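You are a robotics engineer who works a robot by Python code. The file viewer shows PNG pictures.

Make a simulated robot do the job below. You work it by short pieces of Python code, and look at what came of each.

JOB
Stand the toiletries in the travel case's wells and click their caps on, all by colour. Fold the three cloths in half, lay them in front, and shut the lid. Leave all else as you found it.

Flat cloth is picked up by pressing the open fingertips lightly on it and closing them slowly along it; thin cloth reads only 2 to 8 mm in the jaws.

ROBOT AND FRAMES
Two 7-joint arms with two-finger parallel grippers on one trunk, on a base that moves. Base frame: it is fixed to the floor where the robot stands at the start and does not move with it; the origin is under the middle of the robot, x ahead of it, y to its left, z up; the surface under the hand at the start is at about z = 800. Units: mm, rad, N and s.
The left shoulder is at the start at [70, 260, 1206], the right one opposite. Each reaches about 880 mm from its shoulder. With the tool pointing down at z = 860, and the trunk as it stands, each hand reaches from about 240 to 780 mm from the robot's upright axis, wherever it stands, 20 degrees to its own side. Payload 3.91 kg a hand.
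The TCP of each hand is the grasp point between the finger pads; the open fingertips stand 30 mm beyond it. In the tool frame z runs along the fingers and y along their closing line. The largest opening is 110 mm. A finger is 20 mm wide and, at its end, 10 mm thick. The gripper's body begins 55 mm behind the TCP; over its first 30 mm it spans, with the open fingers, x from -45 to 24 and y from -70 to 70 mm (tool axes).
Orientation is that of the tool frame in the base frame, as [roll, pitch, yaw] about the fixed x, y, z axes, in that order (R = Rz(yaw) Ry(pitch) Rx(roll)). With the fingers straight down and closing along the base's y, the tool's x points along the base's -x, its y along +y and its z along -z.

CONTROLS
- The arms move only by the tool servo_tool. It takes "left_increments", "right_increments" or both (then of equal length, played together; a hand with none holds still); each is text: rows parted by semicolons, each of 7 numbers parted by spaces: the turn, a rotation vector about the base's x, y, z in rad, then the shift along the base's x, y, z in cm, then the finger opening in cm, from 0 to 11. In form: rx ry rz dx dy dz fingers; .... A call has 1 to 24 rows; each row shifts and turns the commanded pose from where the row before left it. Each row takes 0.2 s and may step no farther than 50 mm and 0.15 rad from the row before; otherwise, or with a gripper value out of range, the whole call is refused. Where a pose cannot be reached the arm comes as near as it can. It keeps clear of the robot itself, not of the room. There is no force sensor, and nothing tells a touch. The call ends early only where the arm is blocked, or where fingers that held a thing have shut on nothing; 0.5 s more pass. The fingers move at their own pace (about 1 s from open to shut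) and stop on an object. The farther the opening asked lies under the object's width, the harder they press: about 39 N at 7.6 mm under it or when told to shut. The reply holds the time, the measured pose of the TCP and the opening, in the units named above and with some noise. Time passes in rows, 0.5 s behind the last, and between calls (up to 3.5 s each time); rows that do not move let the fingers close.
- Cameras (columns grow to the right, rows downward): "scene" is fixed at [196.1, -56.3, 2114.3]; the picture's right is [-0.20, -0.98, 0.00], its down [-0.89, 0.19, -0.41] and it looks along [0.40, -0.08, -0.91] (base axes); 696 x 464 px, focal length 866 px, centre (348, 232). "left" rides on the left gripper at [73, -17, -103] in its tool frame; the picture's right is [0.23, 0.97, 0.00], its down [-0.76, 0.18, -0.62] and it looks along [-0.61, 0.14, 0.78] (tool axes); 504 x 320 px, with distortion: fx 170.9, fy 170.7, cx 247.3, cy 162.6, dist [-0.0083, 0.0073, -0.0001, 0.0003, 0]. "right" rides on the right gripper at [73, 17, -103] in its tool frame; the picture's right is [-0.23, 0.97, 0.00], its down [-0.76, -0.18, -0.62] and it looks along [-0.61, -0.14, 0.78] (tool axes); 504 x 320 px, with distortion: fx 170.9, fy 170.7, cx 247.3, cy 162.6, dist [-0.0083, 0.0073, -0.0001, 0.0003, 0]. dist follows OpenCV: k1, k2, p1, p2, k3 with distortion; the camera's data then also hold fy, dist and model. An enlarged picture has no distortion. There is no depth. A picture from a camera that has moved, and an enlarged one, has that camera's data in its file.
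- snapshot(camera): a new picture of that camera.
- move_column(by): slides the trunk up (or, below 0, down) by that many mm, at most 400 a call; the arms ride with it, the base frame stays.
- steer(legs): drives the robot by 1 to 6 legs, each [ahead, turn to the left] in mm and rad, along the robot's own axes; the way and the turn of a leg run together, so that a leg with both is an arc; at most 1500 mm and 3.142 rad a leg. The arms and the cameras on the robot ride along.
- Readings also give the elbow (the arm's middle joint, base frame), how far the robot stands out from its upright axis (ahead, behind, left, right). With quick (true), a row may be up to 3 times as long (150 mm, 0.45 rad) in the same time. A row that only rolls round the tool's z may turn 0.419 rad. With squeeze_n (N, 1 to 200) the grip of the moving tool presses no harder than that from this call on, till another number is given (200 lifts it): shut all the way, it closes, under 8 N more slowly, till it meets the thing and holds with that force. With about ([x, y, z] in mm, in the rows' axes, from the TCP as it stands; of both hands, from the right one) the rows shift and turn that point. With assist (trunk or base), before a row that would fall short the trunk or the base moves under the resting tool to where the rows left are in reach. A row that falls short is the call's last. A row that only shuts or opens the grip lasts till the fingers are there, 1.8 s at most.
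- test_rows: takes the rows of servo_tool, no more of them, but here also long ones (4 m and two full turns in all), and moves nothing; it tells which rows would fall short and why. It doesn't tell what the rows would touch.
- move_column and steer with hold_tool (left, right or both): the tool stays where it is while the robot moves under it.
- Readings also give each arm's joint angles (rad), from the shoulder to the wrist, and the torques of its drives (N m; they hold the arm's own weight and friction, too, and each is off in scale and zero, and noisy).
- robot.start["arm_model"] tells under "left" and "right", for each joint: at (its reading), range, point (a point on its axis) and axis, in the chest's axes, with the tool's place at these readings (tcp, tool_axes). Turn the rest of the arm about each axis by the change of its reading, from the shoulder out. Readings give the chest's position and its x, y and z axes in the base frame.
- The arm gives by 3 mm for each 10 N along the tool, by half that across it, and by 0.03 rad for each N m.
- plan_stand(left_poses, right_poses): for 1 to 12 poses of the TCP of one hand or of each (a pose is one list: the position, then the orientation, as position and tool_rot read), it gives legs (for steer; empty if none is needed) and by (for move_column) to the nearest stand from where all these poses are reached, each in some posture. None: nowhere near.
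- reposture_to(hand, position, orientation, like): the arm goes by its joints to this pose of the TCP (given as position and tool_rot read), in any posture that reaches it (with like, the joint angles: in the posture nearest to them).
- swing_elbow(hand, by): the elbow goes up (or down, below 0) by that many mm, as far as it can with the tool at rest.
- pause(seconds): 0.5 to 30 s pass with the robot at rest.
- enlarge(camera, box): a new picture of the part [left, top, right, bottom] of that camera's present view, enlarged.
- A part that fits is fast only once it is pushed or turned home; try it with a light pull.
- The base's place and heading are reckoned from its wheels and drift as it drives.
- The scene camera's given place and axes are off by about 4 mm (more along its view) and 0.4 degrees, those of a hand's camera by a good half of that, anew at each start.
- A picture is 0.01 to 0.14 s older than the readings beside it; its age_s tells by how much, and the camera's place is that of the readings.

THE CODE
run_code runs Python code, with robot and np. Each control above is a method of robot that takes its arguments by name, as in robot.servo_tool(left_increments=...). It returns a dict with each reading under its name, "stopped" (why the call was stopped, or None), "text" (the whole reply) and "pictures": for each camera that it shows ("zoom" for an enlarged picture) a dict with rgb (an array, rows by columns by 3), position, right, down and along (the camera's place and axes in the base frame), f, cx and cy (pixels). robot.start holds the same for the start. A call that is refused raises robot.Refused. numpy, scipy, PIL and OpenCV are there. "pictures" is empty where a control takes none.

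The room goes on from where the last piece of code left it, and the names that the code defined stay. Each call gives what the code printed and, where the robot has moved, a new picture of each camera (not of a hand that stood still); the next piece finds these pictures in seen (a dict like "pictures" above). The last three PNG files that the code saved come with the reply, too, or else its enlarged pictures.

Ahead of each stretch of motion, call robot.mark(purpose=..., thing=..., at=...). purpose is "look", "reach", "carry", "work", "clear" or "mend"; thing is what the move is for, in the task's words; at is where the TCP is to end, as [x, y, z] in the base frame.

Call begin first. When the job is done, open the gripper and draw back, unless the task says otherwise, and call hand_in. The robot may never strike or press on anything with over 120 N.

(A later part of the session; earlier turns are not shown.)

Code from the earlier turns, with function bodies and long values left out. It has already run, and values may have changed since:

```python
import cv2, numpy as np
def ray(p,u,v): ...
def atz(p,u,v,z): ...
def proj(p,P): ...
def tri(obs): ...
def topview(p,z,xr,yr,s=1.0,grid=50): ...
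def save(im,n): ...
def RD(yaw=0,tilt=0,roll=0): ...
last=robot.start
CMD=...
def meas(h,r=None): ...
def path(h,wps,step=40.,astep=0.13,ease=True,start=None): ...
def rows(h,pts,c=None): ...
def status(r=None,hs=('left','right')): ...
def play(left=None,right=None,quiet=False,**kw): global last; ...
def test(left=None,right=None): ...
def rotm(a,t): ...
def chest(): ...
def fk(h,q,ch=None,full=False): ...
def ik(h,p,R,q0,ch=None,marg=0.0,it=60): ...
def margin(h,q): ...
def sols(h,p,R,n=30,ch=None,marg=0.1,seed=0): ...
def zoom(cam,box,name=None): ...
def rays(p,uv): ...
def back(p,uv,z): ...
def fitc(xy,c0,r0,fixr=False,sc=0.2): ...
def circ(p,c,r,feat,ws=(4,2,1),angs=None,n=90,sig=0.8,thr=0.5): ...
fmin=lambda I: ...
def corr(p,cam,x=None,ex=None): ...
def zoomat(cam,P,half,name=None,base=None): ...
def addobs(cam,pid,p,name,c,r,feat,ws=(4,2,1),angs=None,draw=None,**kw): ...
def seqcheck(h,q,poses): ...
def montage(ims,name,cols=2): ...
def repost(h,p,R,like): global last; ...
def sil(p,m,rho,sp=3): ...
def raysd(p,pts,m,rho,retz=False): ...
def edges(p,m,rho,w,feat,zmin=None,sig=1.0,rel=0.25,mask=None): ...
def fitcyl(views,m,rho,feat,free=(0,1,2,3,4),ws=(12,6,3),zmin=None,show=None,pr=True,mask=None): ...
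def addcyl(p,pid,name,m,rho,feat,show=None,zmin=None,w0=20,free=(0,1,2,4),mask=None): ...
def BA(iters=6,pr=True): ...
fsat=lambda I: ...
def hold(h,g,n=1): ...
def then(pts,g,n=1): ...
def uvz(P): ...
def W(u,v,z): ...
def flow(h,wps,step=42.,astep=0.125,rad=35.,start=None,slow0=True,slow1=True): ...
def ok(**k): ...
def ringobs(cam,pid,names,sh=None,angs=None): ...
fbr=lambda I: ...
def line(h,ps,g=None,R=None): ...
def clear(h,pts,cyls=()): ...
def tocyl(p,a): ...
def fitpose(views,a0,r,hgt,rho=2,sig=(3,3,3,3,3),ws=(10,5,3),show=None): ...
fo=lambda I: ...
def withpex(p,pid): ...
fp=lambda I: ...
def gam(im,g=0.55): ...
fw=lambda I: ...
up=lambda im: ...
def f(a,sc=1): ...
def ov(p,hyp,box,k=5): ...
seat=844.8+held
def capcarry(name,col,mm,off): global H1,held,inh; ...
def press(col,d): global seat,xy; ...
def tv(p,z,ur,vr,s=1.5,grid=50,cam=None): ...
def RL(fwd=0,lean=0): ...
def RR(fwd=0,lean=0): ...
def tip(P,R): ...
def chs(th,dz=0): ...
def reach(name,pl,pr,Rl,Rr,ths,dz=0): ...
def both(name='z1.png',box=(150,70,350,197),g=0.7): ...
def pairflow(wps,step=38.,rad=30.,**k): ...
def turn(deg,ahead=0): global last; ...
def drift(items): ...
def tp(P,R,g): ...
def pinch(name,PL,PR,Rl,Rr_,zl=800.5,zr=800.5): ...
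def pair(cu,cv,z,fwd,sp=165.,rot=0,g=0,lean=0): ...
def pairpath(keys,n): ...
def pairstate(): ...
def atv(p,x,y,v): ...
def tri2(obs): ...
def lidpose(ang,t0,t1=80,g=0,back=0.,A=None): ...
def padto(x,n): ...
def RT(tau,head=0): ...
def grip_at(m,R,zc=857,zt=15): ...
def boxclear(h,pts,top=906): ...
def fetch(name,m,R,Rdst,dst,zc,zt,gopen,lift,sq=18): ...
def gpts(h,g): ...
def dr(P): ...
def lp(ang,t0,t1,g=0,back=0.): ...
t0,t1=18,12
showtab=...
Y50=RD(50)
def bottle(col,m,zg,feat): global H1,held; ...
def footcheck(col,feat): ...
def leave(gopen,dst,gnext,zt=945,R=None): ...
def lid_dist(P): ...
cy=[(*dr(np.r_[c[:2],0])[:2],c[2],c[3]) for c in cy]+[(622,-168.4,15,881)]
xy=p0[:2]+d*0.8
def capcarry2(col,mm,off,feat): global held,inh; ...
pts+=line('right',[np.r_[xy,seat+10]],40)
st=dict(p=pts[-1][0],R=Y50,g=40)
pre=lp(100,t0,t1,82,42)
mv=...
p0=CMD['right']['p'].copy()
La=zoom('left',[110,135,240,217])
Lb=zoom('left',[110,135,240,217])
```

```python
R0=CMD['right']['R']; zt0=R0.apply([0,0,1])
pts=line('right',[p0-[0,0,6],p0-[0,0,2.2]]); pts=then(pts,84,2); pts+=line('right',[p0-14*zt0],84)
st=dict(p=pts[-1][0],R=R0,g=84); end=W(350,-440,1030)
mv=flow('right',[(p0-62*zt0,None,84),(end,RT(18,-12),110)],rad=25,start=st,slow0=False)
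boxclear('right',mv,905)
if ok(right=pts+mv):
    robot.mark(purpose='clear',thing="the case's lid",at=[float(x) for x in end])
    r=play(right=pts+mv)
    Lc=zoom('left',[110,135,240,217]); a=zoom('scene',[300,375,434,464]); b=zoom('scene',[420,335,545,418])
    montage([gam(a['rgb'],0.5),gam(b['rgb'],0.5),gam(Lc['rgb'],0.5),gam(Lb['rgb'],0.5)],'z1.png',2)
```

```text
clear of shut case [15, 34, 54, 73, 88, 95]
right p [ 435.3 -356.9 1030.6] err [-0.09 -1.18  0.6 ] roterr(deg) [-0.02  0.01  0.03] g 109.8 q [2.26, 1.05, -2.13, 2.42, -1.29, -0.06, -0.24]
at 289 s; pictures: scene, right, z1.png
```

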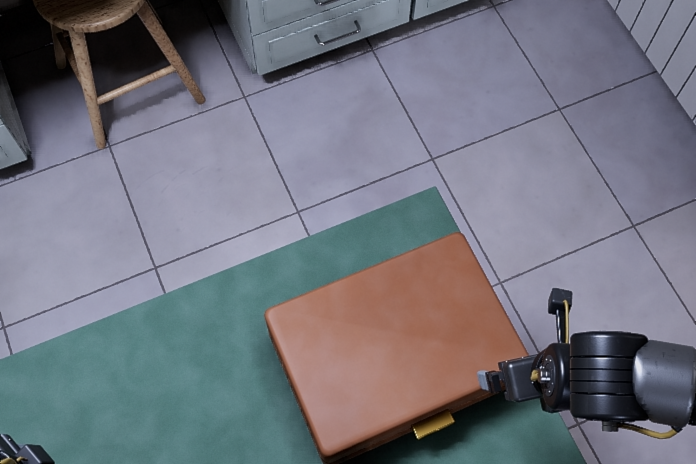

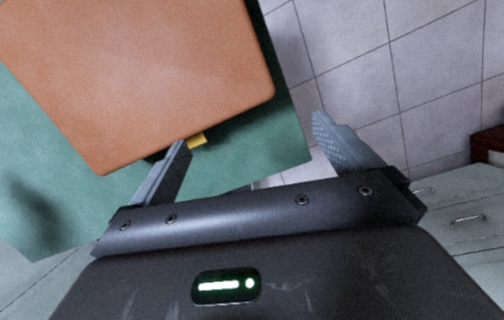

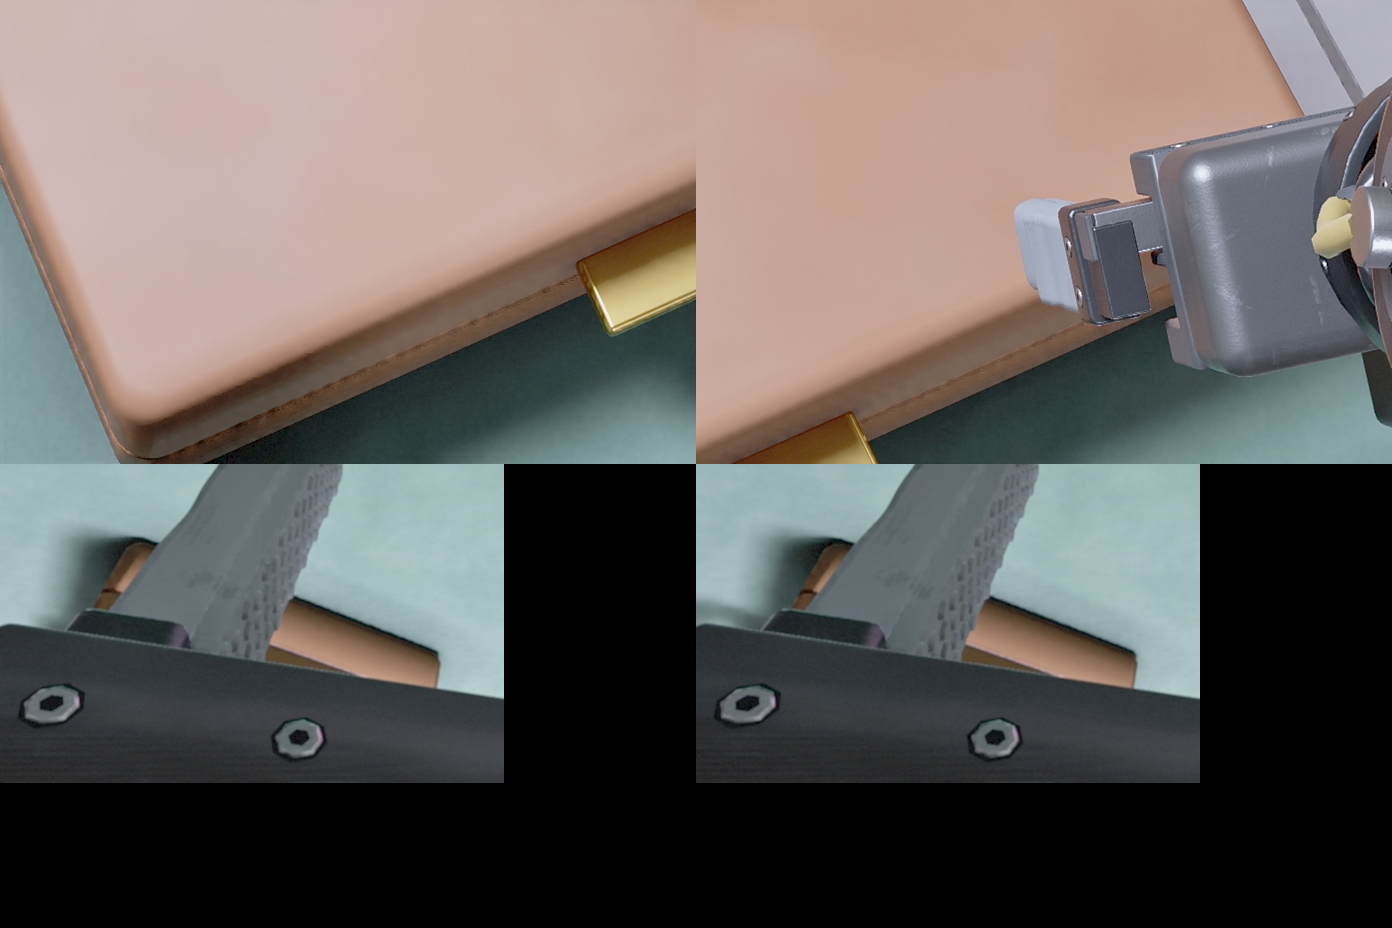

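```python
a=zoom('left',[112,140,196,193]); b=zoom('left',[160,150,244,203]); qa=corr(a,'left'); qb=corr(b,'left')
ims=[]
for p,q in ((a,qa),(b,qb)):
    im=gam(p['rgb'],0.5).copy(); ims.append(im)
s1=cv2.resize(ims[0][100:220,100:260],None,fx=4,fy=4,interpolation=cv2.INTER_CUBIC); s2=cv2.resize(ims[1][130:250,90:250],None,fx=4,fy=4,interpolation=cv2.INTER_CUBIC)
montage([ims[0],ims[1],s1,s2],'z1.png',2)
print('px per mm of height at the front corner',np.linalg.norm(proj(qa,W(384,-160,847))-proj(qa,W(384,-160,846))),'at the side',np.linalg.norm(proj(qb,W(520,-160,847))-proj(qb,W(520,-160,846))))
print(last['left_grip_width'],last['right_grip_width'])
```

```text
px per mm of height at the front corner 2.2817237071516887 at the side 1.9757050497455828
79.8 109.8
at 289 s; pictures: z1.png
```

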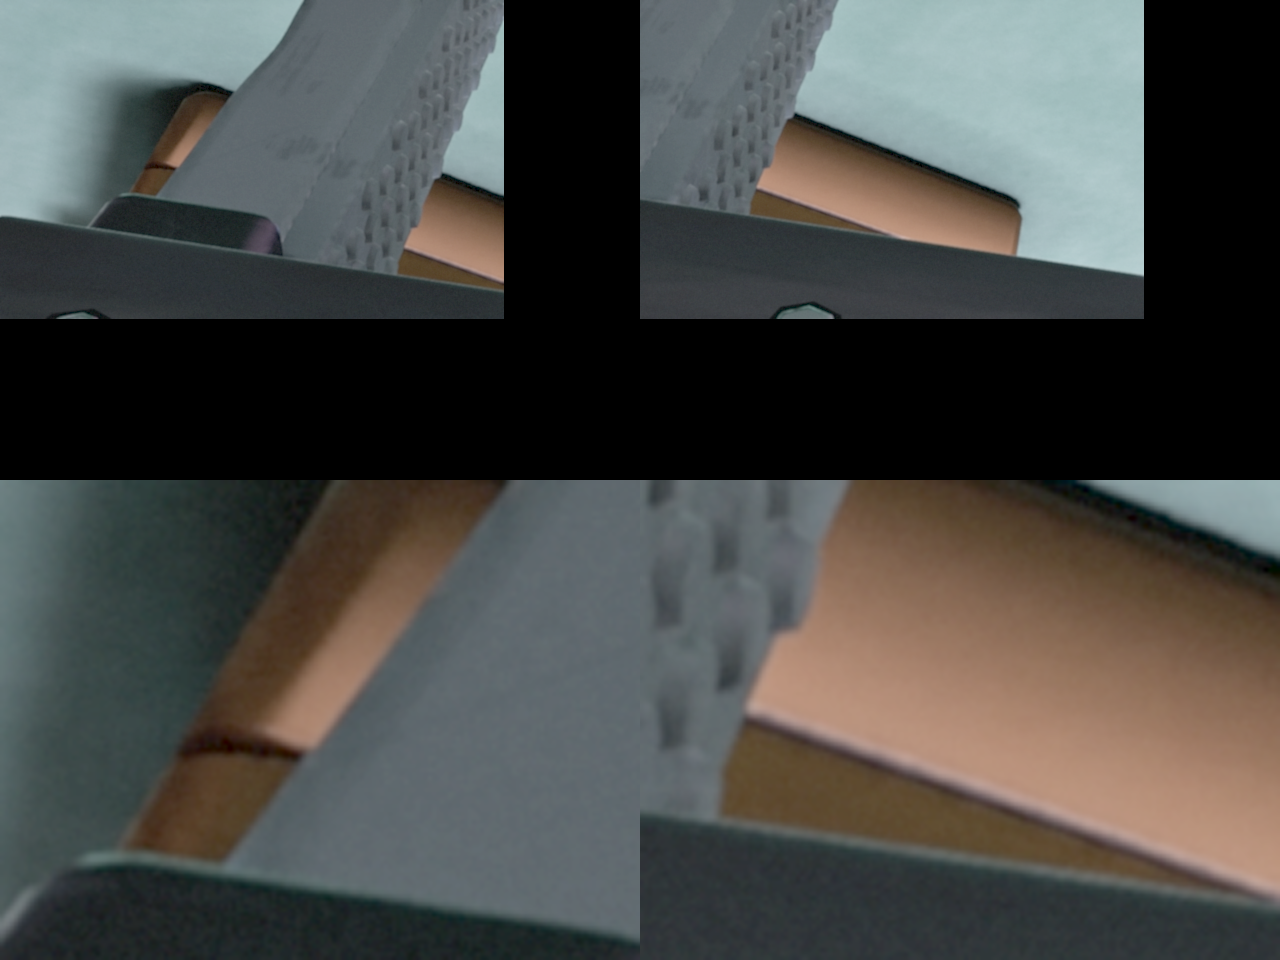

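Request:
hand_in()

```text
Handed in.
```

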